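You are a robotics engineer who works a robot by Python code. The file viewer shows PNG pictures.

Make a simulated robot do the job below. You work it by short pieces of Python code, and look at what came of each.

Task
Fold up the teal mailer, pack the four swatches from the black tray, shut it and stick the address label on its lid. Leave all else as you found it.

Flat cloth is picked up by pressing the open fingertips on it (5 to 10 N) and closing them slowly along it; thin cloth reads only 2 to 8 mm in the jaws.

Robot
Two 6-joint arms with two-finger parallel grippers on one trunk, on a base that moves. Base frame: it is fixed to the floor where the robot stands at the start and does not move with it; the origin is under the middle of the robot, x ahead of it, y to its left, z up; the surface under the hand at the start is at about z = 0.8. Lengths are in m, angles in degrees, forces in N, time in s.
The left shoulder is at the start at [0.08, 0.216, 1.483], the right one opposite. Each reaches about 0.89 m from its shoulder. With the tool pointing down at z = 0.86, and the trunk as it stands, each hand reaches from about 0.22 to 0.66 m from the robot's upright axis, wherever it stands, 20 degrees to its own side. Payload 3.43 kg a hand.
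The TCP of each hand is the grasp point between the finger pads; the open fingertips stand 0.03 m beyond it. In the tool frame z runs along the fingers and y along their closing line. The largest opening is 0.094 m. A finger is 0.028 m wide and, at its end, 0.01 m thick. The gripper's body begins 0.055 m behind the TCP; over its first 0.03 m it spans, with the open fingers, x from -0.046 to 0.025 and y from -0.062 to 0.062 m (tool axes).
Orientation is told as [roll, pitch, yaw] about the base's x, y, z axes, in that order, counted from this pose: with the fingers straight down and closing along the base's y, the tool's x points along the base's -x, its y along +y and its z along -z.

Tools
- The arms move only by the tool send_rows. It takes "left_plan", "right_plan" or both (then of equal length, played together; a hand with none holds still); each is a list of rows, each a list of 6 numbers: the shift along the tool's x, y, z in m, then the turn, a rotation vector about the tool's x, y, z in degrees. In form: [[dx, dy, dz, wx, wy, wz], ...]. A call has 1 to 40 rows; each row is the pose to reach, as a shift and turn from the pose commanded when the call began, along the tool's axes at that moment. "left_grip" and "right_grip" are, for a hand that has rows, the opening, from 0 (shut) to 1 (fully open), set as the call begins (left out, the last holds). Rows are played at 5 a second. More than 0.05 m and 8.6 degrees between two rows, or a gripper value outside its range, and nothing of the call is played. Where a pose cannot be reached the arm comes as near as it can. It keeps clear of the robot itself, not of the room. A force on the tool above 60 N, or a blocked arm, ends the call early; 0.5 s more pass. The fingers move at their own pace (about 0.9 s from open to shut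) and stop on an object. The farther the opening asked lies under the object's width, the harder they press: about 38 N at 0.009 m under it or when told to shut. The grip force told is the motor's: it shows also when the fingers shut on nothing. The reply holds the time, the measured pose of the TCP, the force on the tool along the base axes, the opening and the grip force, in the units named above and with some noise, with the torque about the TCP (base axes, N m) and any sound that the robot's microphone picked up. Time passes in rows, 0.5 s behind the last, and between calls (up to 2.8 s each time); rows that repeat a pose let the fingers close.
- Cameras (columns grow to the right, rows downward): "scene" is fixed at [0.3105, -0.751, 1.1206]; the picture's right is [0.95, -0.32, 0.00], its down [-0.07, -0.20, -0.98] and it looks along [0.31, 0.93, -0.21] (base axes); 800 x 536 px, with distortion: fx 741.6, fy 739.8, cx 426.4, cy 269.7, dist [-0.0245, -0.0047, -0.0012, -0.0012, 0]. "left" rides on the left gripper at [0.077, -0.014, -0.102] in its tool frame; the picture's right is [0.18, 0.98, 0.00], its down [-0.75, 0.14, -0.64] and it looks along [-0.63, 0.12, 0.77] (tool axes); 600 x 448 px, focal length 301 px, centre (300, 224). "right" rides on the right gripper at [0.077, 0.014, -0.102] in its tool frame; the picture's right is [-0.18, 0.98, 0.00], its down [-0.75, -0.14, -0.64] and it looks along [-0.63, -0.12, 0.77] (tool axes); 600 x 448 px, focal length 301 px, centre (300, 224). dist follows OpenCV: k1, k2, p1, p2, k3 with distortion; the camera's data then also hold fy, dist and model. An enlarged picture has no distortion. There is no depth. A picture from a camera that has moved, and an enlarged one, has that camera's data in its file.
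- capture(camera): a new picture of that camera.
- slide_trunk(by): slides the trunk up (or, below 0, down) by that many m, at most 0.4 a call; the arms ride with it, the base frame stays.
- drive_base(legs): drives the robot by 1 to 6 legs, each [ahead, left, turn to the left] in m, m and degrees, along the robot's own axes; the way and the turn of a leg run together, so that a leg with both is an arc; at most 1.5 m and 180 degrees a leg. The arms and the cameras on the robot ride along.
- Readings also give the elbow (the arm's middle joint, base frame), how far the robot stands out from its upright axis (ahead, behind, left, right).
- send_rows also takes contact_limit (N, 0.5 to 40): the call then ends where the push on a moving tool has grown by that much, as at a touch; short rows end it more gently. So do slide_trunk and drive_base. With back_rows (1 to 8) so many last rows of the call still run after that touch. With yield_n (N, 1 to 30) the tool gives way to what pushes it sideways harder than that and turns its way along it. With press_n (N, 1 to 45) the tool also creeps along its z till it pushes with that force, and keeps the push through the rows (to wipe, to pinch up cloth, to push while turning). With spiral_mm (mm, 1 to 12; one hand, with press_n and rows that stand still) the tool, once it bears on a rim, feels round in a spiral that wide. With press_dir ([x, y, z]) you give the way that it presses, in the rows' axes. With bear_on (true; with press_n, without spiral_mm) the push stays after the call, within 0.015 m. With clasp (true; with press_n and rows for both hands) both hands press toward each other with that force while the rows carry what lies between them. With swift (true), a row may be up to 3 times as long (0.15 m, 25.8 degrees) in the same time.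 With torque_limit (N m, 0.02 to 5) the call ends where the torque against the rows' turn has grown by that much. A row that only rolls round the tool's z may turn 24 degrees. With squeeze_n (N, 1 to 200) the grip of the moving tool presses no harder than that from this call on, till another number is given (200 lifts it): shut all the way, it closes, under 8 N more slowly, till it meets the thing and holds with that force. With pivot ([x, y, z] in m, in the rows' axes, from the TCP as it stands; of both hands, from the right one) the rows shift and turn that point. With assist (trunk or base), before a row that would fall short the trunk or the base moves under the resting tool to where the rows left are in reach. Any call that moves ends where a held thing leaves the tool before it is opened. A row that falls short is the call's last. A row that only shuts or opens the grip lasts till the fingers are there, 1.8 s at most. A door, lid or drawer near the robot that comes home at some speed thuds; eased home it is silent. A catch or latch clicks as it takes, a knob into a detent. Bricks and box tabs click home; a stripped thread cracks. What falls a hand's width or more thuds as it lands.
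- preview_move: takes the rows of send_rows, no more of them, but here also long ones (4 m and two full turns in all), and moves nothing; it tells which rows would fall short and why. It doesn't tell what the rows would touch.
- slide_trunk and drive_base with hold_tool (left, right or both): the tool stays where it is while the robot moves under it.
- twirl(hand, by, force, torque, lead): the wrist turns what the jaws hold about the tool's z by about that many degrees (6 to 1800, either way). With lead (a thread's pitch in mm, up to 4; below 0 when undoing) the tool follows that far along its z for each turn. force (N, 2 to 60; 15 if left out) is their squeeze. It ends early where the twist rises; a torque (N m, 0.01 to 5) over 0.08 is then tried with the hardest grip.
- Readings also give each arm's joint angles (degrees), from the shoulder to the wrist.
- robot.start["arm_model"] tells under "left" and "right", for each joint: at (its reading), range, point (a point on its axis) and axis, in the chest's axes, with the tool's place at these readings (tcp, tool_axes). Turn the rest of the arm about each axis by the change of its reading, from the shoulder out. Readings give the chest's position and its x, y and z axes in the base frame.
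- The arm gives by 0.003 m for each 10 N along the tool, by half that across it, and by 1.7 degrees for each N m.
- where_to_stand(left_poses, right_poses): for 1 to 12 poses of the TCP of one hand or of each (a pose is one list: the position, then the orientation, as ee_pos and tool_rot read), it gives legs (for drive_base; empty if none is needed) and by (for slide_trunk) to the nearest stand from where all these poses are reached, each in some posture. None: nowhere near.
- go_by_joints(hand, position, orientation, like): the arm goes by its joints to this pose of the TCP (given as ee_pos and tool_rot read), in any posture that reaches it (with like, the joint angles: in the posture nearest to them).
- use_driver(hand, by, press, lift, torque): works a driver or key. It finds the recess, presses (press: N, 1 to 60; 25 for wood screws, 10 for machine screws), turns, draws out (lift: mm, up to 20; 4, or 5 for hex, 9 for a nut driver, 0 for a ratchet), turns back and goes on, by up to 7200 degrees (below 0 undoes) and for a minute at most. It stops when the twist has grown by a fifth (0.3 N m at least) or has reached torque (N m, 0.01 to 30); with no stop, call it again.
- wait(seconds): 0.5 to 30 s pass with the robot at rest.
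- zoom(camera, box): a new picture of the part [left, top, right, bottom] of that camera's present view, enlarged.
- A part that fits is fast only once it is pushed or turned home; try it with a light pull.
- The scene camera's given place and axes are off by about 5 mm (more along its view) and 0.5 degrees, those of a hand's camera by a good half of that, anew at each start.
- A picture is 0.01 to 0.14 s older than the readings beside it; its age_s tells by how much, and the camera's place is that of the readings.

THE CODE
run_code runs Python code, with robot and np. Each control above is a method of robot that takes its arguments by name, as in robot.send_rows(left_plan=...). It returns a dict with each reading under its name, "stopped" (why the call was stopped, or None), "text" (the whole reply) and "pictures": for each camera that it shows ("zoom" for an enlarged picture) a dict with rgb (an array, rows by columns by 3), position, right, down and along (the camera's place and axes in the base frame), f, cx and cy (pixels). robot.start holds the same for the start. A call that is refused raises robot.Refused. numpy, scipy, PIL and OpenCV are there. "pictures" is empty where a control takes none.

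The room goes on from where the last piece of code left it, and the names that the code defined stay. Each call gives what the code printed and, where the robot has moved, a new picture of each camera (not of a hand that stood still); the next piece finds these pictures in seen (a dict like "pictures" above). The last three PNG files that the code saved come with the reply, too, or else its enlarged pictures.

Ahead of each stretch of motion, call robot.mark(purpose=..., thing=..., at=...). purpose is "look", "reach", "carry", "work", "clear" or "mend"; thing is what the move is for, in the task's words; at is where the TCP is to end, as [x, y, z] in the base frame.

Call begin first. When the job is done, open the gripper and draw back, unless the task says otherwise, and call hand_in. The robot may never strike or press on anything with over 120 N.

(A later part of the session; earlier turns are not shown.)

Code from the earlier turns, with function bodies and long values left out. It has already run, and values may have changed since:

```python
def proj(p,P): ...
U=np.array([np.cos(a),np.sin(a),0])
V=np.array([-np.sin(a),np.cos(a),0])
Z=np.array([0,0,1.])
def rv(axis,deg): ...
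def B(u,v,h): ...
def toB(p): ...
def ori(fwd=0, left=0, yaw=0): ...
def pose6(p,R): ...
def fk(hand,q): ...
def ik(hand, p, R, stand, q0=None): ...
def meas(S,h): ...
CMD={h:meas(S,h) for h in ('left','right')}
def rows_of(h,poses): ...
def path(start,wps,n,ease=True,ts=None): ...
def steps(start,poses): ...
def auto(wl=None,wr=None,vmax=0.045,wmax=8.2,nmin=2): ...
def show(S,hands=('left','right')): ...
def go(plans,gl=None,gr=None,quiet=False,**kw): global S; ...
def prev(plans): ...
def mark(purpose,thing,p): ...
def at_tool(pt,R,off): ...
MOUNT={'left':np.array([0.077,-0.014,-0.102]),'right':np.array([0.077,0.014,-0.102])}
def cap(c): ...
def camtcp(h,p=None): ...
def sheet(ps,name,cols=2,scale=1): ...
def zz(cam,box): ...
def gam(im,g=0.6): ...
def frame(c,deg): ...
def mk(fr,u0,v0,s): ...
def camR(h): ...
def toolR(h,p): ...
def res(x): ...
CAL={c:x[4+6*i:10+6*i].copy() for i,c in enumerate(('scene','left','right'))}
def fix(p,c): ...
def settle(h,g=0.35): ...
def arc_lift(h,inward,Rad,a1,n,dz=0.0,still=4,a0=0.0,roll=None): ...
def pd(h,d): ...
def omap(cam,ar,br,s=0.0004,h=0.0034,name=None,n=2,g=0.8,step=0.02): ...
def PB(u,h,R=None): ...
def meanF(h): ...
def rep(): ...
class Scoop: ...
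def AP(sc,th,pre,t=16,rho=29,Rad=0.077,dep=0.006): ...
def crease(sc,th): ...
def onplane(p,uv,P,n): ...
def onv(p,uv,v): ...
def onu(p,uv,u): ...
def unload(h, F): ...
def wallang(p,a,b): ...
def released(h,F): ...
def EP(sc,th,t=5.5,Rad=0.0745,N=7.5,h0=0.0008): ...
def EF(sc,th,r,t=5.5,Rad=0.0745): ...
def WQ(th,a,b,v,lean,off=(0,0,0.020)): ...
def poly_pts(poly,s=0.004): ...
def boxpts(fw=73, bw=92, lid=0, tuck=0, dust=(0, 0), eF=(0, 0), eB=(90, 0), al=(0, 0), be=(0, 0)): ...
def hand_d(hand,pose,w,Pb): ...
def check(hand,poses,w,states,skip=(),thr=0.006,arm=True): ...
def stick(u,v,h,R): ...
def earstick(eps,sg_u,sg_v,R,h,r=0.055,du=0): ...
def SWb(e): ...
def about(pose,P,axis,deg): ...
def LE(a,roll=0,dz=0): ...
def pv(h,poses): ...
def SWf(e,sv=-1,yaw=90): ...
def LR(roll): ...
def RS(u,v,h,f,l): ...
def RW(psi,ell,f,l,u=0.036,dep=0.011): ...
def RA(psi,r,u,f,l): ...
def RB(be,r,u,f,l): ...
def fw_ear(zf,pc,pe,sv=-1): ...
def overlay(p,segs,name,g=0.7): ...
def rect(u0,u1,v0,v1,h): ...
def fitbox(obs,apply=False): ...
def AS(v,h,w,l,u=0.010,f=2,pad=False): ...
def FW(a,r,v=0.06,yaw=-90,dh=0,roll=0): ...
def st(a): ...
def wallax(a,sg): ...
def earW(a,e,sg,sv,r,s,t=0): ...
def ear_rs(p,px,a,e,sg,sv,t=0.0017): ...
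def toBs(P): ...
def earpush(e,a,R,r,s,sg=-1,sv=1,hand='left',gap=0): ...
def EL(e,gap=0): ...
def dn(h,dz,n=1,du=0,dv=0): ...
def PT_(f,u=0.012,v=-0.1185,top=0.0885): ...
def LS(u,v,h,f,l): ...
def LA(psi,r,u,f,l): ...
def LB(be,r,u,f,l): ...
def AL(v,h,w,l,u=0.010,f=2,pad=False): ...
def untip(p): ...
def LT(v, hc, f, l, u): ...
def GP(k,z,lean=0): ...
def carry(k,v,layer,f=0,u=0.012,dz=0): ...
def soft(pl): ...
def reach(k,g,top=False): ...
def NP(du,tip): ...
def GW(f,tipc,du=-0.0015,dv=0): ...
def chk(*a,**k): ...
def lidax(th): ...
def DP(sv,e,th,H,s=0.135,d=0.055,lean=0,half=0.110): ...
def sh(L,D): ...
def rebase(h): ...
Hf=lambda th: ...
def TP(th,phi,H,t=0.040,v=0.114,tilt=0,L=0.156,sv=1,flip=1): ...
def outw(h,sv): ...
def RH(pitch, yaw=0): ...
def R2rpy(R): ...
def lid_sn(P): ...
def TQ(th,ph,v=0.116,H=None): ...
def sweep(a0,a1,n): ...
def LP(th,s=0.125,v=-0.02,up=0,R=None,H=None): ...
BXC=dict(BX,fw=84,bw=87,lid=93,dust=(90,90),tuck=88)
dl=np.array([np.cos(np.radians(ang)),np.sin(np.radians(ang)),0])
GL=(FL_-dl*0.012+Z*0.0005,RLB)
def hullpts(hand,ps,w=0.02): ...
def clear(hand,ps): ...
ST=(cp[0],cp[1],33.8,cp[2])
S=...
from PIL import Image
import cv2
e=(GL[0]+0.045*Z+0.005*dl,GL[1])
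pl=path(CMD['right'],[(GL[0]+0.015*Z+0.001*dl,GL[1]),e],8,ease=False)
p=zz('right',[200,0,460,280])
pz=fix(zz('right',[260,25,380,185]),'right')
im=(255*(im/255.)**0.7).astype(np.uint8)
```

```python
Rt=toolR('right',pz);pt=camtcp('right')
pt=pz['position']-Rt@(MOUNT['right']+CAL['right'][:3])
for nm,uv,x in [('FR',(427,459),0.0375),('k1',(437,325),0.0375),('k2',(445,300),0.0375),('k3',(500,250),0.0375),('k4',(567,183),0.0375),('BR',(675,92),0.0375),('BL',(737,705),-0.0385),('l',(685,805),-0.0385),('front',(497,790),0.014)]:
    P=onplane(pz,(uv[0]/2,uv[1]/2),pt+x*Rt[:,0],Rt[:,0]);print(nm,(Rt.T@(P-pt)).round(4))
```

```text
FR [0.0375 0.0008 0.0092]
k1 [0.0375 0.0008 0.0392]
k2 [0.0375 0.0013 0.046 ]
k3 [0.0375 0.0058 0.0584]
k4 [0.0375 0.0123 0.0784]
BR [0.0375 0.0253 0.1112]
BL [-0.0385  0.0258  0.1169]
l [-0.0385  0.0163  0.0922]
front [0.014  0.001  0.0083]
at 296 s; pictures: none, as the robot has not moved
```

```python
print(S['right_joint angles'],S['left_joint angles'],S['chest position'],S['robot x, y, heading'])
ST=(ST[0],ST[1],ST[2],S['chest position'][2])
LBL=np.array([[x,y,z] for x in(-0.039,0.037) for y,z in ((0.001,0.011),(0.001,0.046),(0.0125,0.08),(0.026,0.117))])
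def fkb(h,q):
    a,b,pts=fk(h,q);Rc=rv(Z,ST[2]);pc=np.array([ST[0],ST[1],ST[3]])
    return (Rc@a+pc,Rc@b),[Rc@p+pc for p in pts]
def simj(h,q0,q1,n=12):
    out=[]
    for t in np.linspace(0,1,n+1):
        q=np.array(q0)+(np.array(q1)-np.array(q0))*t;ps,pts=fkb(h,q);out.append(ps)
        L=np.array([toB(ps[0]+ps[1]@l) for l in LBL])
        zt=ps[1][:,2];yt=ps[1][:,1]
        s='%.2f tcp %s z %s y %s cl %s elb %s'%(t,toB(ps[0]).round(3),np.array([zt@U,zt@V,zt[2]]).round(2),np.array([yt@U,yt@V,yt[2]]).round(2),np.array(clear(h,ps)[:2]),toB(pts[3]).round(2))
        if h=='right': s+=' far '+str(L[[3,7]].mean(0).round(3))+' min h %.3f'%L[:,2].min()
        print(s)
    return out
qr=np.array(S['right_joint angles'])
for pitch in (5,10):
    R=RH(pitch);tp=(B(-0.066,-0.021,0.165),R)
    q1,e,el=ik('right',*tp,ST,[-36,-23,0,104,-66,-36,-20]);print(pitch,q1.round(),e)
    o=simj('right',qr,q1)
    chk('right',o,0.0,BXC,thr=0.02)
```

```text
[ 0.069 -0.051  0.075] z [ 0.96  0.05 -0.28] y [-0.28 -0.05 -0.96] cl [0.029 0.244] elb [-0.42 -0.16  0.21] far [ 0.174 -0.045  0.017] min h 0.016
0.67 tcp [ 0.041 -0.037  0.084] z [ 0.96  0.04 -0.27] y [-0.27 -0.06 -0.96] cl [0.038 0.256] elb [-0.44 -0.17  0.21] far [ 0.147 -0.032  0.028] min h 0.026
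0.75 tcp [ 0.014 -0.027  0.098] z [ 0.97  0.03 -0.24] y [-0.24 -0.06 -0.97] cl [0.049 0.264] elb [-0.46 -0.18  0.21] far [ 0.121 -0.024  0.045] min h 0.043
0.83 tcp [-0.014 -0.022  0.117] z [ 0.98  0.02 -0.2 ] y [-0.2  -0.05 -0.98] cl [0.065 0.271] elb [-0.48 -0.2   0.22] far [ 0.096 -0.02   0.067] min h 0.065
0.92 tcp [-0.04  -0.02   0.139] z [ 0.99  0.01 -0.15] y [-0.15 -0.03 -0.99] cl [0.085 0.274] elb [-0.49 -0.22  0.22] far [ 0.072 -0.019  0.095] min h 0.094
1.00 tcp [-0.066 -0.021  0.165] z [ 1.    0.   -0.09] y [-0.09 -0.   -1.  ] cl [0.108 0.274] elb [-0.5  -0.24  0.23] far [ 0.048 -0.02   0.129] min h 0.129
3 [ 0.172 -0.16   0.081] ['wrist-frontearR 3', 'body-back -1', 'wrist-back 11', 'body-backearR -1', 'wrist-backearR 7', 'body-lid 6', 'wrist-lid 5', 'body-dustR 6', 'wrist-dustR 5', 'body-outerR -4', 'wrist-outerR -5', 'body-innerR 3', 'wrist-innerR 1', 'forearm-lid 18']
4 [ 0.149 -0.124  0.073] ['wrist-front -1', 'wrist-frontearR -19', 'f+1-back 9', 'f-1-back 13', 'body-back -11', 'wrist-back 6', 'f+1-backearR 9', 'f-1-backearR 15', 'body-backearR -32', 'wrist-backearR -20', 'f+1-lid 10', 'f-1-lid 14', 'body-lid -28', 'wrist-lid -19', 'f+1-dustR 15', 'f-1-dustR 18', 'body-dustR -28', 'wrist-dustR -18', 'wrist-tuck -5', 'f+1-outerR 12', 'f-1-outerR 16', 'body-outerR -32', 'wrist-outerR -25', 'f+1-innerR 16', 'f-1-innerR 20', 'body-innerR -31', 'wrist-innerR -22', 'forearm-lid 5']
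5 [ 0.124 -0.094  0.07 ] ['wrist-front -13', 'body-frontearR 2', 'wrist-frontearR -20', 'f+1-back -6', 'f-1-back 1', 'body-back 12', 'f+1-backearR 5', 'f-1-backearR 7', 'body-backearR -9', 'wrist-backearR -12', 'f+1-lid -3', 'f-1-lid 1', 'body-lid -31', 'wrist-lid -25', 'f+1-dustR -2', 'f-1-dustR 3', 'body-dustR -16', 'wrist-dustR -23', 'wrist-tuck -17', 'f+1-outerR 8', 'f-1-outerR 9', 'body-outerR -6', 'wrist-outerR -21', 'f+1-innerR 1', 'f-1-innerR 2', 'body-innerR -13', 'wrist-innerR -23', 'forearm-lid 14']
6 [ 0.097 -0.069  0.07 ] ['wrist-front -16', 'body-frontearR 13', 'wrist-frontearR -2', 'f+1-back -8', 'f-1-back -5', 'body-backearR 15', 'wrist-backearR 13', 'f+1-lid -5', 'f-1-lid -5', 'body-lid -31', 'wrist-lid -23', 'body-dustR 6', 'wrist-dustR -4', 'wrist-tuck -7', 'body-outerR 16', 'wrist-outerR -3', 'body-innerR 9', 'wrist-innerR -8']
7 [ 0.069 -0.051  0.075] ['body-front 19', 'wrist-front -5', 'cam-frontearR 7', 'f+1-back -5', 'f-1-back -4', 'f+1-lid -8', 'f-1-lid -4', 'body-lid -32', 'cam-lid 14', 'wrist-lid -17', 'cam-dustR 14', 'wrist-dustR 15', 'body-tuck 8', 'wrist-tuck -10', 'cam-outerR 3', 'cam-innerR 10', 'wrist-innerR 17']
8 [ 0.041 -0.037  0.084] ['body-front -5', 'cam-front 8', 'wrist-front -5', 'cam-frontearR 1', 'f+1-back 12', 'f-1-back 11', 'f+1-lid -8', 'f-1-lid -3', 'body-lid -30', 'cam-lid -0', 'wrist-lid -9', 'cam-dustR -0', 'body-tuck -15', 'cam-tuck 6', 'wrist-tuck -9', 'cam-outerR -1', 'cam-innerR -2']
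9 [ 0.014 -0.027  0.098] ['body-front -20', 'cam-front 11', 'wrist-front 4', 'cam-frontearR 14', 'f+1-lid 1', 'f-1-lid 11', 'body-lid -23', 'cam-lid 16', 'wrist-lid 9', 'body-tuck -23', 'cam-tuck 16', 'wrist-tuck 9', 'cam-outerR 10', 'cam-innerR 12']
10 [-0.014 -0.022  0.117] ['body-front -10', 'body-lid 5', 'body-tuck 5']
11 [-0.04  -0.02   0.139] ['body-front 18']
10 [-40. -23.   0. 115. -73. -44. -14.] 3.5228767936180655e-13
0.00 tcp [ 0.215 -0.305  0.122] z [ 0.99 -0.14  0.01] y [ 0.01 -0.   -1.  ] cl [0.059 0.063] elb [-0.27 -0.2   0.24] far [ 0.331 -0.321  0.097] min h 0.097
0.08 tcp [ 0.207 -0.253  0.108] z [ 1.   -0.08 -0.06] y [-0.06  0.01 -1.  ] cl [0.049 0.099] elb [-0.29 -0.18  0.23] far [ 0.322 -0.26   0.075] min h 0.075
0.17 tcp [ 0.193 -0.205  0.096] z [ 0.99 -0.03 -0.12] y [-0.12  0.01 -0.99] cl [0.041 0.132] elb [-0.31 -0.17  0.23] far [ 0.306 -0.206  0.057] min h 0.056
0.25 tcp [ 0.174 -0.162  0.087] z [ 0.99  0.01 -0.17] y [-0.17  0.   -0.99] cl [0.035 0.162] elb [-0.33 -0.16  0.22] far [ 0.285 -0.16   0.042] min h 0.042
0.33 tcp [ 0.152 -0.126  0.081] z [ 0.98  0.04 -0.21] y [-0.21 -0.01 -0.98] cl [0.032 0.188] elb [-0.35 -0.16  0.22] far [ 0.26  -0.12   0.031] min h 0.031
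0.42 tcp [ 0.126 -0.095  0.079] z [ 0.97  0.06 -0.25] y [-0.24 -0.02 -0.97] cl [0.032 0.21 ] elb [-0.38 -0.15  0.21] far [ 0.233 -0.088  0.025] min h 0.025
0.50 tcp [ 0.099 -0.069  0.08 ] z [ 0.96  0.06 -0.27] y [-0.27 -0.03 -0.96] cl [0.034 0.228] elb [-0.4  -0.16  0.21] far [ 0.205 -0.062  0.023] min h 0.023
0.58 tcp [ 0.071 -0.05   0.085] z [ 0.96  0.06 -0.28] y [-0.28 -0.04 -0.96] cl [0.04  0.243] elb [-0.42 -0.16  0.21] far [ 0.176 -0.043  0.027] min h 0.026
0.67 tcp [ 0.043 -0.035  0.093] z [ 0.96  0.05 -0.28] y [-0.28 -0.05 -0.96] cl [0.048 0.255] elb [-0.44 -0.17  0.21] far [ 0.148 -0.029  0.035] min h 0.034
0.75 tcp [ 0.015 -0.025  0.106] z [ 0.96  0.04 -0.27] y [-0.27 -0.05 -0.96] cl [0.06  0.264] elb [-0.46 -0.18  0.21] far [ 0.12  -0.021  0.049] min h 0.048
0.83 tcp [-0.013 -0.02   0.122] z [ 0.97  0.03 -0.25] y [-0.25 -0.04 -0.97] cl [0.074 0.271] elb [-0.48 -0.2   0.22] far [ 0.094 -0.017  0.068] min h 0.067
0.92 tcp [-0.04  -0.019  0.142] z [ 0.98  0.01 -0.22] y [-0.22 -0.02 -0.98] cl [0.092 0.274] elb [-0.49 -0.22  0.22] far [ 0.069 -0.017  0.091] min h 0.090
1.00 tcp [-0.066 -0.021  0.165] z [ 0.98 -0.   -0.17] y [-0.17 -0.   -0.98] cl [0.113 0.274] elb [-0.5  -0.24  0.23] far [ 0.045 -0.02   0.119] min h 0.119
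3 [ 0.174 -0.162  0.087] ['wrist-frontearR 7', 'body-back 0', 'wrist-back 14', 'body-backearR 0', 'wrist-backearR 11', 'body-lid 7', 'wrist-lid 8', 'body-dustR 7', 'wrist-dustR 8', 'body-outerR -3', 'wrist-outerR -1', 'body-innerR 4', 'wrist-innerR 5']
4 [ 0.152 -0.126  0.081] ['wrist-front 4', 'wrist-frontearR -13', 'f+1-back 11', 'f-1-back 20', 'body-back -11', 'wrist-back 8', 'f+1-backearR 11', 'body-backearR -31', 'wrist-backearR -13', 'f+1-lid 11', 'f-1-lid 20', 'body-lid -27', 'wrist-lid -13', 'f+1-dustR 16', 'body-dustR -27', 'wrist-dustR -13', 'wrist-tuck 0', 'f+1-outerR 14', 'body-outerR -32', 'wrist-outerR -19', 'f+1-innerR 18', 'body-innerR -30', 'wrist-innerR -16', 'forearm-lid 9']
5 [ 0.126 -0.095  0.079] ['wrist-front -6', 'body-frontearR 6', 'wrist-frontearR -13', 'f+1-back -6', 'f-1-back 10', 'body-back 12', 'f+1-backearR 4', 'f-1-backearR 14', 'body-backearR -10', 'wrist-backearR -7', 'f+1-lid -6', 'f-1-lid 10', 'body-lid -31', 'wrist-lid -17', 'f+1-dustR -3', 'f-1-dustR 12', 'body-dustR -16', 'wrist-dustR -16', 'wrist-tuck -10', 'f+1-outerR 7', 'f-1-outerR 13', 'body-outerR -7', 'wrist-outerR -14', 'f+1-innerR 0', 'f-1-innerR 11', 'body-innerR -14', 'wrist-innerR -16', 'forearm-lid 18']
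6 [ 0.099 -0.069  0.08 ] ['wrist-front -7', 'body-frontearR 13', 'wrist-frontearR 4', 'f+1-back -6', 'f-1-back 4', 'body-backearR 15', 'wrist-backearR 18', 'f+1-lid -8', 'f-1-lid 4', 'body-lid -31', 'wrist-lid -13', 'body-dustR 6', 'wrist-dustR 1', 'wrist-tuck 2', 'body-outerR 17', 'wrist-outerR 3', 'body-innerR 9', 'wrist-innerR -1']
7 [ 0.071 -0.05   0.085] ['wrist-front 5', 'cam-frontearR 8', 'f+1-back -4', 'f-1-back 1', 'f+1-lid -8', 'f-1-lid 1', 'body-lid -31', 'cam-lid 14', 'wrist-lid -7', 'cam-dustR 14', 'body-tuck 10', 'wrist-tuck 1', 'cam-outerR 3', 'cam-innerR 10']
8 [ 0.043 -0.035  0.093] ['body-front -3', 'cam-front 18', 'wrist-front 5', 'cam-frontearR 10', 'f+1-back 12', 'f-1-back 12', 'f+1-lid -3', 'f-1-lid 5', 'body-lid -25', 'cam-lid 8', 'wrist-lid 1', 'cam-dustR 8', 'body-tuck -14', 'cam-tuck 14', 'wrist-tuck 2', 'cam-outerR 7', 'cam-innerR 7']
9 [ 0.015 -0.025  0.106] ['body-front -10', 'wrist-front 14', 'f+1-lid 8', 'f-1-lid 18', 'body-lid -15', 'wrist-lid 17', 'body-tuck -14', 'wrist-tuck 17', 'cam-outerR 19', 'cam-innerR 20']
10 [-0.013 -0.02   0.122] ['body-front -4', 'body-lid 8', 'body-tuck 8']
at 296 s; pictures: none, as the robot has not moved
```

```python
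for dz in (0,0.05,0.08,0.11,0.14):
    st=(ST[0],ST[1],ST[2],ST[3]+dz);out=[]
    for (u,h,pt_) in ((-0.066,0.15,5),(-0.066,0.12,8),(-0.068,0.10,12),(-0.11,0.11,12)):
        q,e,el=ik('right',B(u,-0.021,h),RH(pt_),st,[-30,-20,0,95,70,40,-150]);out.append('%s e%.0f'%(q[[0,1,3,4,5,6]].round().astype(int),e))
    print(dz,out)
print(S['trunk travel left (down, up)'])
for dz in (0,0.04,0.06,0.08,0.11): print(dz,clear('right',(CMD['right'][0]+dz*Z,CMD['right'][1])))
```

```text
0 ['[ -40  -23  107   87   42 -172] e11', '[ -40  -22  103   89   42 -172] e9', '[ -40  -22  101   91   42 -172] e13', '[ -50  -27  106   93   51 -172] e12']
0.05 ['[ -41  -21   99   84   43 -167] e0', '[ -40  -20   94   85   42 -165] e0', '[ -40  -19   93   89   41 -168] e0', '[ -49  -24   98   92   50 -169] e0']
0.08 ['[ -41  -19   92   79   44 -160] e0', '[ -40  -18   87   79   43 -158] e0', '[ -40  -17   85   83   42 -160] e0', '[ -49  -22   91   88   50 -162] e0']
0.11 ['[ -41  -17   84   73   45 -152] e0', '[ -40  -15   79   73   44 -150] e0', '[ -40  -15   77   77   43 -152] e0', '[ -50  -20   83   83   51 -155] e0']
0.14 ['[ -41  -14   75   68   47 -145] e0', '[ -41  -12   69   68   47 -142] e0', '[ -40  -11   67   71   44 -143] e0', '[ -50  -16   74   79   51 -147] e0']
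[-0.704, 0.136]
0 (np.float64(0.058), np.float64(0.064), np.float64(0.023))
0.04 (np.float64(0.098), np.float64(0.048), np.float64(0.023))
0.06 (np.float64(0.118), np.float64(0.048), np.float64(0.023))
0.08 (np.float64(0.138), np.float64(0.048), np.float64(0.023))
0.11 (np.float64(0.168), np.float64(0.048), np.float64(0.023))
at 296 s; pictures: none, as the robot has not moved
```

```python
ST0=ST;ST=(ST[0],ST[1],ST[2],ST0[3]+0.10)
ql=np.array(S['left_joint angles']);print(ql)
for lean in (40,30,20,10,0):
  for yaw in (90,0,180):
    R=ori(0,-lean,yaw);o=[]
    for u in (0.045,-0.045):
        q,e,el=ik('left',*stick(u,-0.02,0.08,R),ST,[-10,10,0,60,-150,60,-83+(90-yaw)]);o.append('%s e%.0f'%(q[[0,1,3,4,5,6]].round().astype(int),e))
    print(lean,yaw,np.array([R[:,0]@U,R[:,0]@V,R[2,0]]).round(2),o)
for yaw in (0,90):
    R=ori(0,0,yaw);q1,e,el=ik('left',B(0.04,-0.01,0.2),R,ST,[-10,10,0,60,0,-60,0]);print(yaw,q1.round(),e)
    simj('left',ql,q1,8)
ST=ST0
```

```text
[ 14.2   5.5   0.   79.5 -99.9 106.7 -82.3]
40 90 [-0.   -0.77  0.64] ['[ -18   28   48 -139   69  -87] e0', '[ -21   11   74 -141   74  -78] e0']
40 0 [-1. -0.  0.] ['[ -17   50    2 -129   57  163] e23', '[ -17   14   63 -130   72  172] e46']
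40 180 [ 1.  0. -0.] ['[ -18   28   49 -139   69    3] e0', '[ -22   11   74 -141   74   12] e0']
30 90 [-0.   -0.87  0.5 ] ['[ -22   29   52 -150   72  -78] e0', '[ -26   12   77 -152   77  -70] e0']
30 0 [-1. -0. -0.] ['[ -20   52    2 -140   56  172] e30', '[ -19   16   63 -137   73  172] e69']
30 180 [ 1.  0. -0.] ['[ -22   29   52 -150   72   12] e0', '[ -26   12   77 -152   77   20] e0']
20 90 [-0.   -0.94  0.34] ['[ -26   31   52 -161   75  -70] e0', '[ -30   15   76 -162   82  -63] e0']
20 0 [-1. -0.  0.] ['[ -22   53    2 -146   55  172] e46', '[ -21   18   62 -145   76  172] e91']
20 180 [ 1.  0. -0.] ['[ -26   31   52 -161   75   20] e0', '[ -30   15   77 -162   82   27] e0']
10 90 [-0.   -0.98  0.17] ['[ -27   35   45 -164   76  -69] e23', '[ -31   18   73 -164   86  -62] e25']
10 0 [-1. -0.  0.] ['[ -23   54    2 -152   56  172] e70', '[ -23   20   61 -153   79  172] e112']
10 180 [ 1.  0. -0.] ['[ -27   35   45 -164   76   21] e23', '[ -31   18   73 -164   86   28] e25']
0 90 [-0. -1.  0.] ['[ -28   56    2 -164   59  -72] e49', '[ -32   22   67 -164   89  -61] e56']
0 0 [-1. -0.  0.] ['[ -24   54    2 -158   56  172] e94', '[ -26   23   61 -162   83  172] e131']
0 180 [1. 0. 0.] ['[ -28   56    2 -164   59   18] e49', '[ -32   22   67 -164   89   29] e56']
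0 [-32.  34.   0.  64.   0. -99.  30.] 1.5983713960594248e-13
0.00 tcp [-0.073  0.174  0.223] z [-0.02 -0.99 -0.14] y [-0.96 -0.01  0.26] cl [0.171 0.545] elb [-0.37  0.29  0.32]
0.12 tcp [0.033 0.151 0.274] z [ 0.33 -0.94  0.04] y [-0.86 -0.29  0.43] cl [0.201 0.53 ] elb [-0.35  0.29  0.32]
0.25 tcp [0.123 0.152 0.323] z [ 0.64 -0.75  0.2 ] y [-0.62 -0.34  0.7 ] cl [0.224 0.562] elb [-0.32  0.28  0.33]
0.38 tcp [0.193 0.166 0.347] z [ 0.86 -0.46  0.23] y [-0.32 -0.14  0.94] cl [0.249 0.598] elb [-0.3   0.27  0.34]
0.50 tcp [0.236 0.175 0.334] z [ 0.98 -0.18  0.08] y [-0.03  0.25  0.97] cl [0.259 0.571] elb [-0.28  0.25  0.35]
0.62 tcp [0.246 0.161 0.29 ] z [ 0.97  0.01 -0.24] y [0.18 0.64 0.75] cl [0.219 0.528] elb [-0.26  0.23  0.36]
0.75 tcp [0.215 0.116 0.236] z [ 0.8   0.06 -0.6 ] y [0.23 0.89 0.39] cl [0.2   0.484] elb [-0.25  0.21  0.37]
0.88 tcp [0.143 0.052 0.199] z [ 0.45  0.02 -0.89] y [0.14 0.99 0.09] cl [0.164 0.421] elb [-0.24  0.18  0.38]
1.00 tcp [ 0.04 -0.01  0.2 ] z [-0. -0. -1.] y [-0.  1.  0.] cl [0.17  0.345] elb [-0.24  0.15  0.39]
90 [-32.  34.   0.  64.   0. -99. 120.] 1.7429441421202648e-12
0.00 tcp [-0.073  0.174  0.223] z [-0.02 -0.99 -0.14] y [-0.96 -0.01  0.26] cl [0.171 0.545] elb [-0.37  0.29  0.32]
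0.12 tcp [0.033 0.151 0.274] z [ 0.33 -0.94  0.04] y [-0.76 -0.25  0.6 ] cl [0.196 0.531] elb [-0.35  0.29  0.32]
0.25 tcp [0.123 0.152 0.323] z [ 0.64 -0.75  0.2 ] y [-0.4  -0.1   0.91] cl [0.226 0.568] elb [-0.32  0.28  0.33]
0.38 tcp [0.193 0.166 0.347] z [ 0.86 -0.46  0.23] y [-0.05  0.38  0.93] cl [0.25 0.57] elb [-0.3   0.27  0.34]
0.50 tcp [0.236 0.175 0.334] z [ 0.98 -0.18  0.08] y [0.11 0.85 0.52] cl [0.214 0.564] elb [-0.28  0.25  0.35]
0.62 tcp [0.246 0.161 0.29 ] z [ 0.97  0.01 -0.24] y [-0.03  0.99 -0.1 ] cl [0.208 0.538] elb [-0.26  0.23  0.36]
0.75 tcp [0.215 0.116 0.236] z [ 0.8   0.06 -0.6 ] y [-0.43  0.76 -0.49] cl [0.199 0.44 ] elb [-0.25  0.21  0.37]
0.88 tcp [0.143 0.052 0.199] z [ 0.45  0.02 -0.89] y [-0.84  0.36 -0.42] cl [0.161 0.376] elb [-0.24  0.18  0.38]
1.00 tcp [ 0.04 -0.01  0.2 ] z [ 0. -0. -1.] y [-1. -0.  0.] cl [0.17  0.316] elb [-0.24  0.15  0.39]
at 296 s; pictures: none, as the robot has not moved
```

```python
mark('carry','address label',CMD['right'][0]+0.10*Z)
z0=S['chest position'][2]
S=robot.slide_trunk(by=0.10)
dz=S['chest position'][2]-z0;print(dz)
for h in ('left','right'): CMD[h]=(CMD[h][0]+0.10*Z,CMD[h][1])
ST=(ST[0],ST[1],ST[2],S['chest position'][2])
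show(S)
for h in ('left','right'): print(h,toB(camtcp(h)))
```

```text
0.09899999999999998
left tcp [-0.073   0.1732  0.2212] cmd [-0.0736  0.1737  0.2225] dR 0.4 F [0.5 0.5 0.4] T [ 0.02  0.03 -0.02] w 0.0097 g 0.2
right tcp [ 0.2152 -0.3051  0.2198] cmd [ 0.2153 -0.3042  0.22  ] dR 0.3 F [ 0.9  0.3 -0.1] T [0. 0. 0.] w 0.0002 g 38.2
t 297.4 stopped: None ['stops so far: 3, the hardest at 87 N']
left [-0.0723  0.1731  0.2199]
right [ 0.2157 -0.3045  0.2197]
at 297 s; pictures: scene, right, left
```

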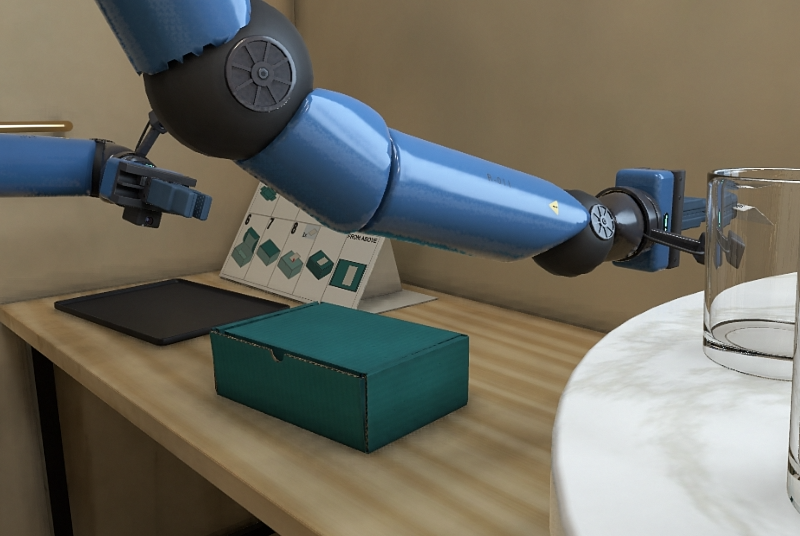

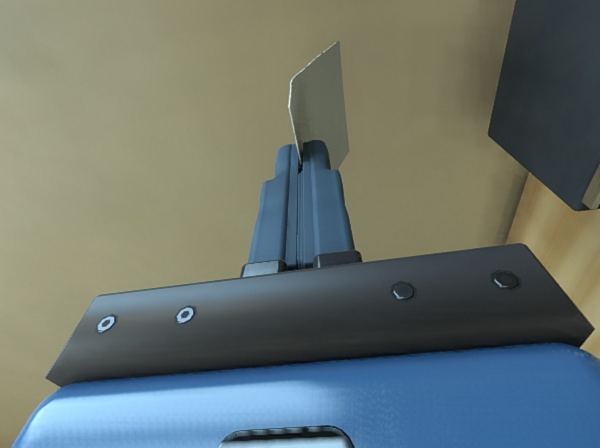

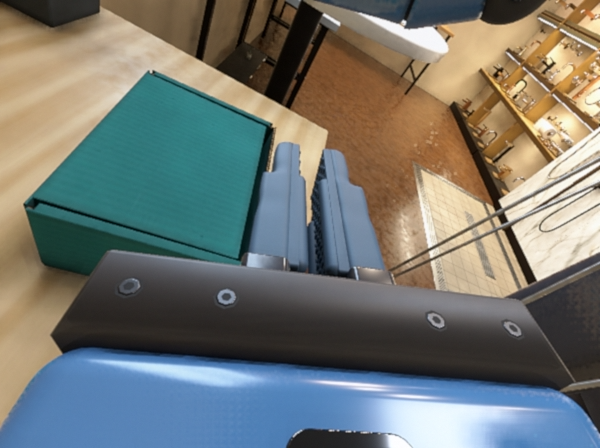

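```python
def ov(p,pts,fn,k=2,g=0.75):
    im=(255*(np.ascontiguousarray(p['rgb'])/255.)**g).astype(np.uint8)
    im=np.array(Image.fromarray(im).resize((im.shape[1]*k,im.shape[0]*k),Image.LANCZOS))
    for poly,col in pts:
        xy=(proj(p,np.array([B(*q) for q in poly]))*k).astype(np.int32)
        cv2.polylines(im,[xy],True,col,1,cv2.LINE_AA)
    Image.fromarray(im).save(fn)
TGT=[(-0.0575,-0.058,0.081),(0.0575,-0.058,0.081),(0.0575,0.018,0.081),(-0.0575,0.018,0.081)]
TOP=[(-0.08,-0.122,0.083),(0.08,-0.122,0.083),(0.08,0.122,0.083),(-0.08,0.122,0.083)]
BOT=[(a,b,0) for a,b,c in TOP]
ov(fix(zz('scene',[195,280,485,465]),'scene'),[(TGT,(255,255,0)),(TOP,(255,0,0)),(BOT,(255,0,0))],'/tmp/a.png')
ov(fix(zz('left',[10,50,310,290]),'left'),[(TGT,(255,255,0)),(TOP,(255,0,0)),(BOT,(255,0,0))],'/tmp/b.png')
RL=ori(0,-22,90)
eR=(B(-0.058,-0.021,0.15),RH(4))
eL=(B(0.035,0.04,0.20),RL)
pl=auto(wl=[(B(-0.02,0.13,0.215),ori(0,-55,90)),eL],wr=[(B(0.09,-0.19,0.215),RH(0,-4)),(B(-0.025,-0.05,0.19),RH(2)),eR],vmax=0.04,wmax=6)
print(len(pl['left']))
for h in pl:
    q=np.array(S[h+'_joint angles'])
    for ps in pl[h]:
        q,e,el=ik(h,*ps,ST,q);print(h,toB(ps[0]).round(3),q[[0,1,3,4,5,6]].round().astype(int),round(e),np.array(clear(h,ps)[:2]))
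    chk(h,pl[h],0.01,BXC,thr=0.025);print(pv(h,pl[h]))
```

```text
14
left [-0.069  0.171  0.222] [  13    6   80 -102  106  -83] 0 [0.173 0.541]
left [-0.064  0.167  0.221] [  12    6   82 -104  105  -83] 0 [0.177 0.537]
left [-0.057  0.162  0.221] [  11    7   83 -107  104  -84] 0 [0.182 0.531]
left [-0.048  0.155  0.22 ] [   9    7   85 -111  103  -84] 0 [0.188 0.525]
left [-0.039  0.147  0.218] [   7    8   86 -115  101  -85] 0 [0.191 0.517]
left [-0.029  0.138  0.217] [   4    9   88 -120   99  -85] 0 [0.188 0.509]
left [-0.018  0.128  0.215] [   1   10   89 -125   98  -85] 0 [0.186 0.5  ]
left [-0.008  0.117  0.213] [  -2   12   89 -131   97  -82] 0 [0.182 0.49 ]
left [0.002 0.103 0.21 ] [  -6   14   89 -137   97  -79] 0 [0.179 0.479]
left [0.011 0.088 0.208] [  -9   16   87 -143   96  -76] 0 [0.176 0.467]
left [0.018 0.074 0.206] [ -13   18   86 -148   96  -74] 0 [0.173 0.455]
left [0.025 0.061 0.203] [ -16   20   84 -153   96  -72] 0 [0.17  0.444]
left [0.031 0.049 0.202] [ -18   22   81 -156   96  -70] 0 [0.168 0.427]
left [0.035 0.04  0.2  ] [ -20   24   79 -159   95  -69] 0 [0.167 0.412]
ok
right [ 0.202 -0.293  0.22 ] [ 16  16  60 -25  16 -66] 0 [0.158 0.052]
right [ 0.185 -0.279  0.22 ] [ 15  12  65 -25  14 -66] 0 [0.158 0.059]
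right [ 0.164 -0.261  0.219] [ 13   8  71 -23  13 -67] 0 [0.157 0.068]
right [ 0.141 -0.24   0.218] [ 11   3  76 -18  11 -72] 0 [0.156 0.081]
right [ 0.117 -0.216  0.217] [  8  -1  81  -8  10 -82] 0 [0.155 0.098]
right [ 0.091 -0.191  0.215] [  5  -5  85   7  10 -97] 0 [0.153 0.117]
right [ 0.065 -0.162  0.213] [   0   -9   89   28   12 -118] 0 [0.151 0.141]
right [ 0.041 -0.131  0.209] [  -6  -13   91   47   15 -136] 0 [0.148 0.169]
right [ 0.019 -0.101  0.205] [ -14  -15   93   58   20 -146] 0 [0.144 0.197]
right [-0.002 -0.075  0.199] [ -21  -16   93   65   26 -152] 0 [0.138 0.221]
right [-0.021 -0.054  0.192] [ -27  -17   93   68   31 -154] 0 [0.132 0.24 ]
right [-0.036 -0.039  0.181] [ -32  -18   91   71   36 -155] 0 [0.122 0.255]
right [-0.049 -0.029  0.164] [ -36  -17   88   72   41 -154] 0 [0.106 0.266]
right [-0.058 -0.021  0.15 ] [ -39  -17   85   72   44 -153] 0 [0.092 0.274]
ok
at 297 s; pictures: scene, a.png, b.png
```

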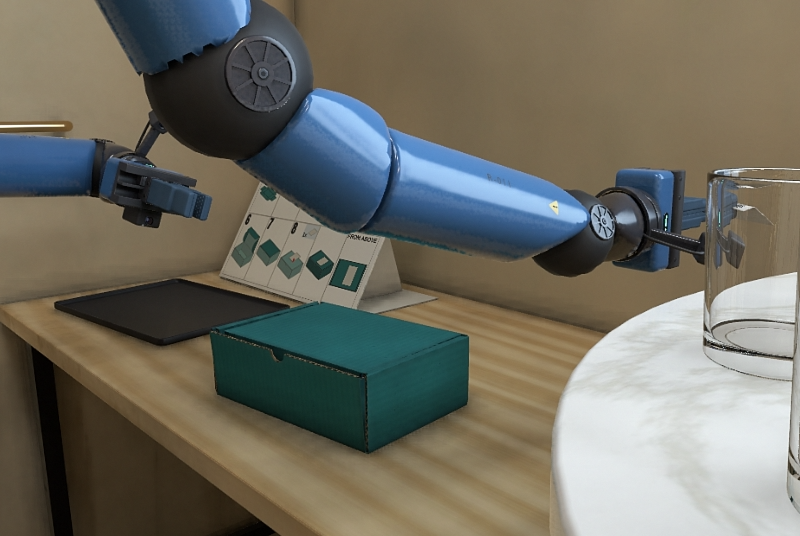

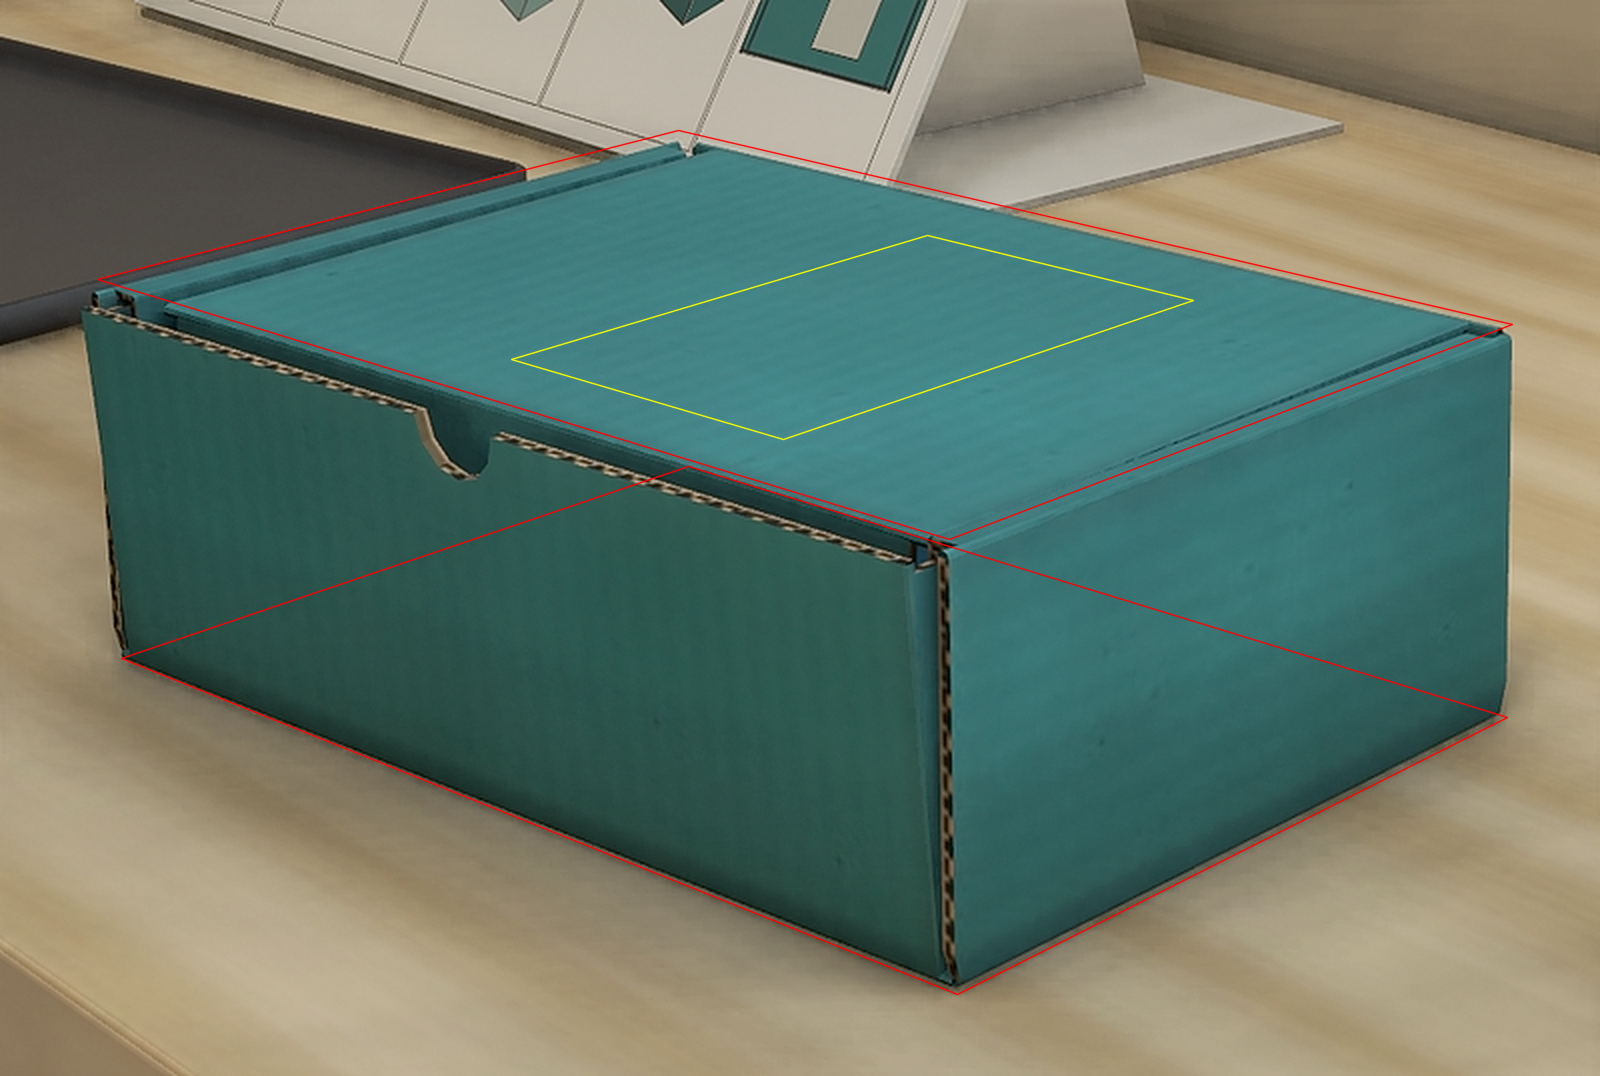

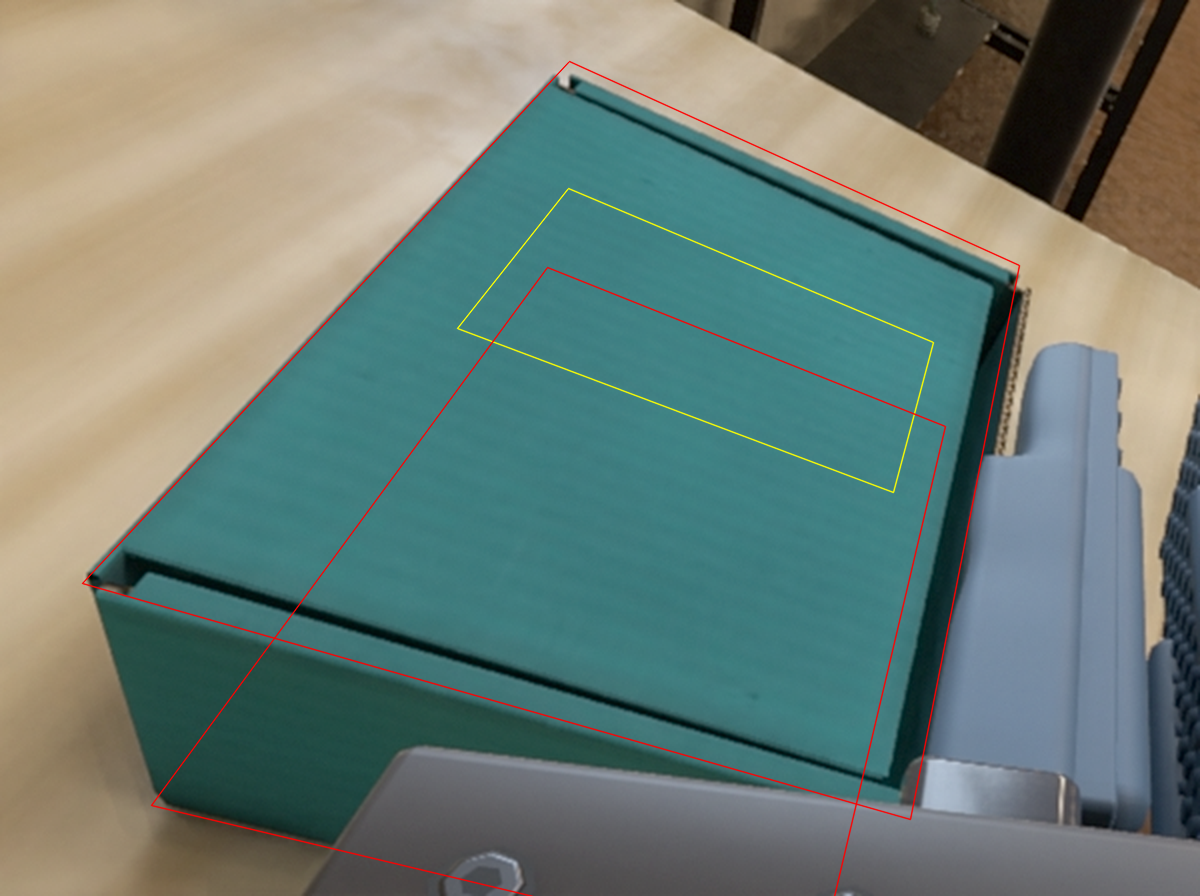

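```python
eR=(B(-0.055,-0.021,0.15),RH(3))
pl=auto(wl=[(B(-0.02,0.13,0.215),ori(0,-55,90)),eL],wr=[(B(0.09,-0.19,0.215),RH(-9,-4)),(B(-0.025,-0.05,0.19),RH(-2)),eR],vmax=0.04,wmax=6,nmin=16)
q=np.array(S['right_joint angles'])
for ps in pl['right']:
    q,e,el=ik('right',*ps,ST,q);print(toB(ps[0]).round(3),q[[0,1,3,4,5,6]].round().astype(int),round(e),np.array(clear('right',ps)[:2]))
ok=[chk(h,pl[h],0.01,BXC,thr=0.02) for h in pl];pr=[pv(h,pl[h]) for h in pl];print(ok,pr)
if all(ok) and pr==['ok','ok']:
    mark('carry','address label',eR[0])
    go(pl)
    print(S['right_joint angles'],S['left_joint angles'],S['chest position'])
```

```text
[ 0.204 -0.295  0.22 ] [ 16  17  58 -23  17 -68] 0 [0.156 0.052]
[ 0.189 -0.283  0.22 ] [ 15  14  62 -21  17 -70] 0 [0.154 0.057]
[ 0.172 -0.268  0.219] [ 14  10  66 -18  18 -73] 0 [0.151 0.065]
[ 0.153 -0.251  0.219] [ 12   7  69 -13  19 -77] 0 [0.148 0.075]
[ 0.132 -0.232  0.218] [ 10   3  72  -8  21 -82] 0 [0.144 0.087]
[ 0.111 -0.211  0.216] [  8   0  75  -2  23 -88] 0 [0.139 0.102]
[ 0.088 -0.188  0.215] [  4  -4  77   4  25 -94] 0 [0.135 0.119]
[ 0.066 -0.163  0.213] [   0   -7   81   13   24 -102] 0 [0.136 0.14 ]
[ 0.044 -0.136  0.21 ] [  -5  -11   85   25   24 -114] 0 [0.135 0.164]
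[ 0.024 -0.11   0.206] [ -11  -13   87   37   26 -125] 0 [0.134 0.188]
[ 0.005 -0.085  0.201] [ -18  -15   88   47   29 -135] 0 [0.131 0.211]
[-0.012 -0.065  0.196] [ -24  -16   89   55   33 -141] 0 [0.128 0.23 ]
[-0.026 -0.049  0.189] [ -28  -17   89   60   36 -146] 0 [0.124 0.245]
[-0.038 -0.037  0.177] [ -33  -17   88   65   39 -149] 0 [0.116 0.257]
[-0.048 -0.028  0.163] [ -36  -17   86   68   42 -151] 0 [0.102 0.267]
[-0.055 -0.021  0.15 ] [ -39  -16   84   70   44 -151] 0 [0.091 0.274]
[True, True] ['ok', 'ok']
left tcp [0.0374 0.041  0.1982] cmd [0.035 0.04  0.2  ] dR 0.3 F [-0.3 -0.1 -0.1] T [0.   0.   0.03] w 0.0097 g 0.1
right tcp [-0.0548 -0.021   0.1508] cmd [-0.055 -0.021  0.15 ] dR 0.2 F [ 0.1 -0.4  0.4] T [-0.02  0.01  0.02] w 0.0002 g 37.8
t 301.1 stopped: None ["left joints allow a turn about the tool's z of: [100.0, -240.0]", "right joints allow a turn about the tool's z of: [320.0, -20.0]", 'stops so far: 3, the hardest at 87 N']
[-38.9, -16.4, 0.0, 84.5, 70.3, 44.3, -151.0] [-19.9, 23.5, 0.0, 79.4, -158.9, 95.4, -69.0] [0.0099, -0.1987, 1.4724]
at 301 s; pictures: scene, right, left
```

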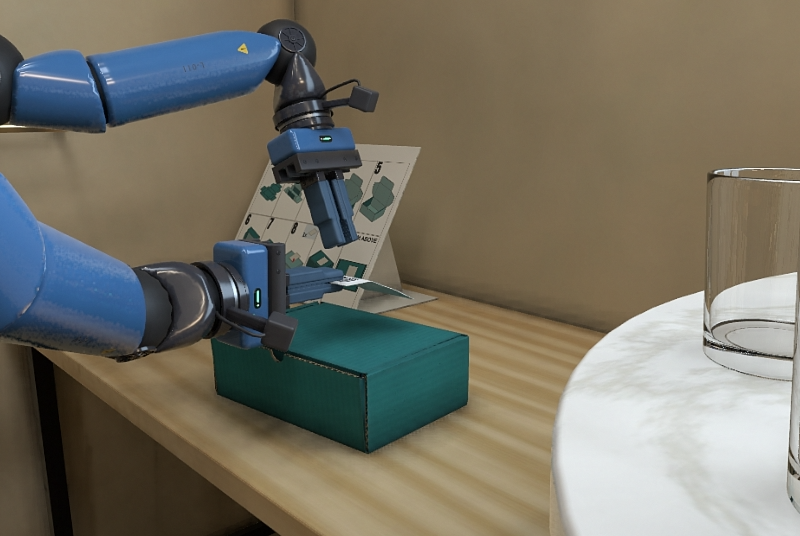

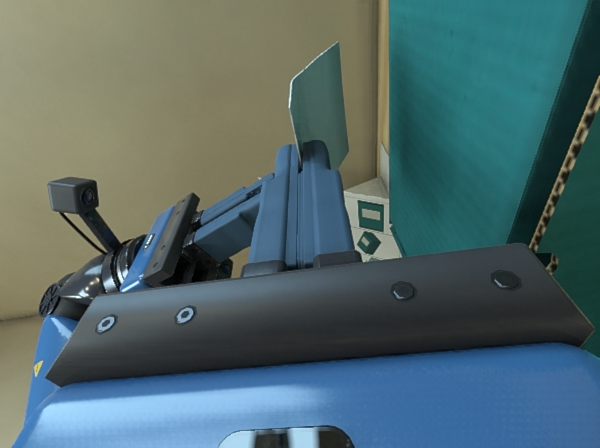

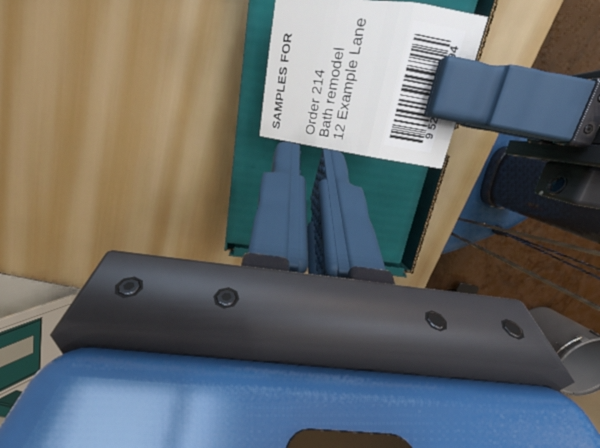

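```python
PS=fix(zz('scene',[320,255,430,329]),'scene');PR=fix(zz('right',[260,25,380,185]),'right');PL=fix(zz('left',[215,0,505,217]),'left')
ov(PS,[],'/tmp/a.png');ov(PR,[],'/tmp/b.png');ov(PL,[(TGT,(255,255,0)),(TOP,(255,0,0))],'/tmp/c.png')
```

```text
at 301 s; pictures: a.png, b.png, c.png
```

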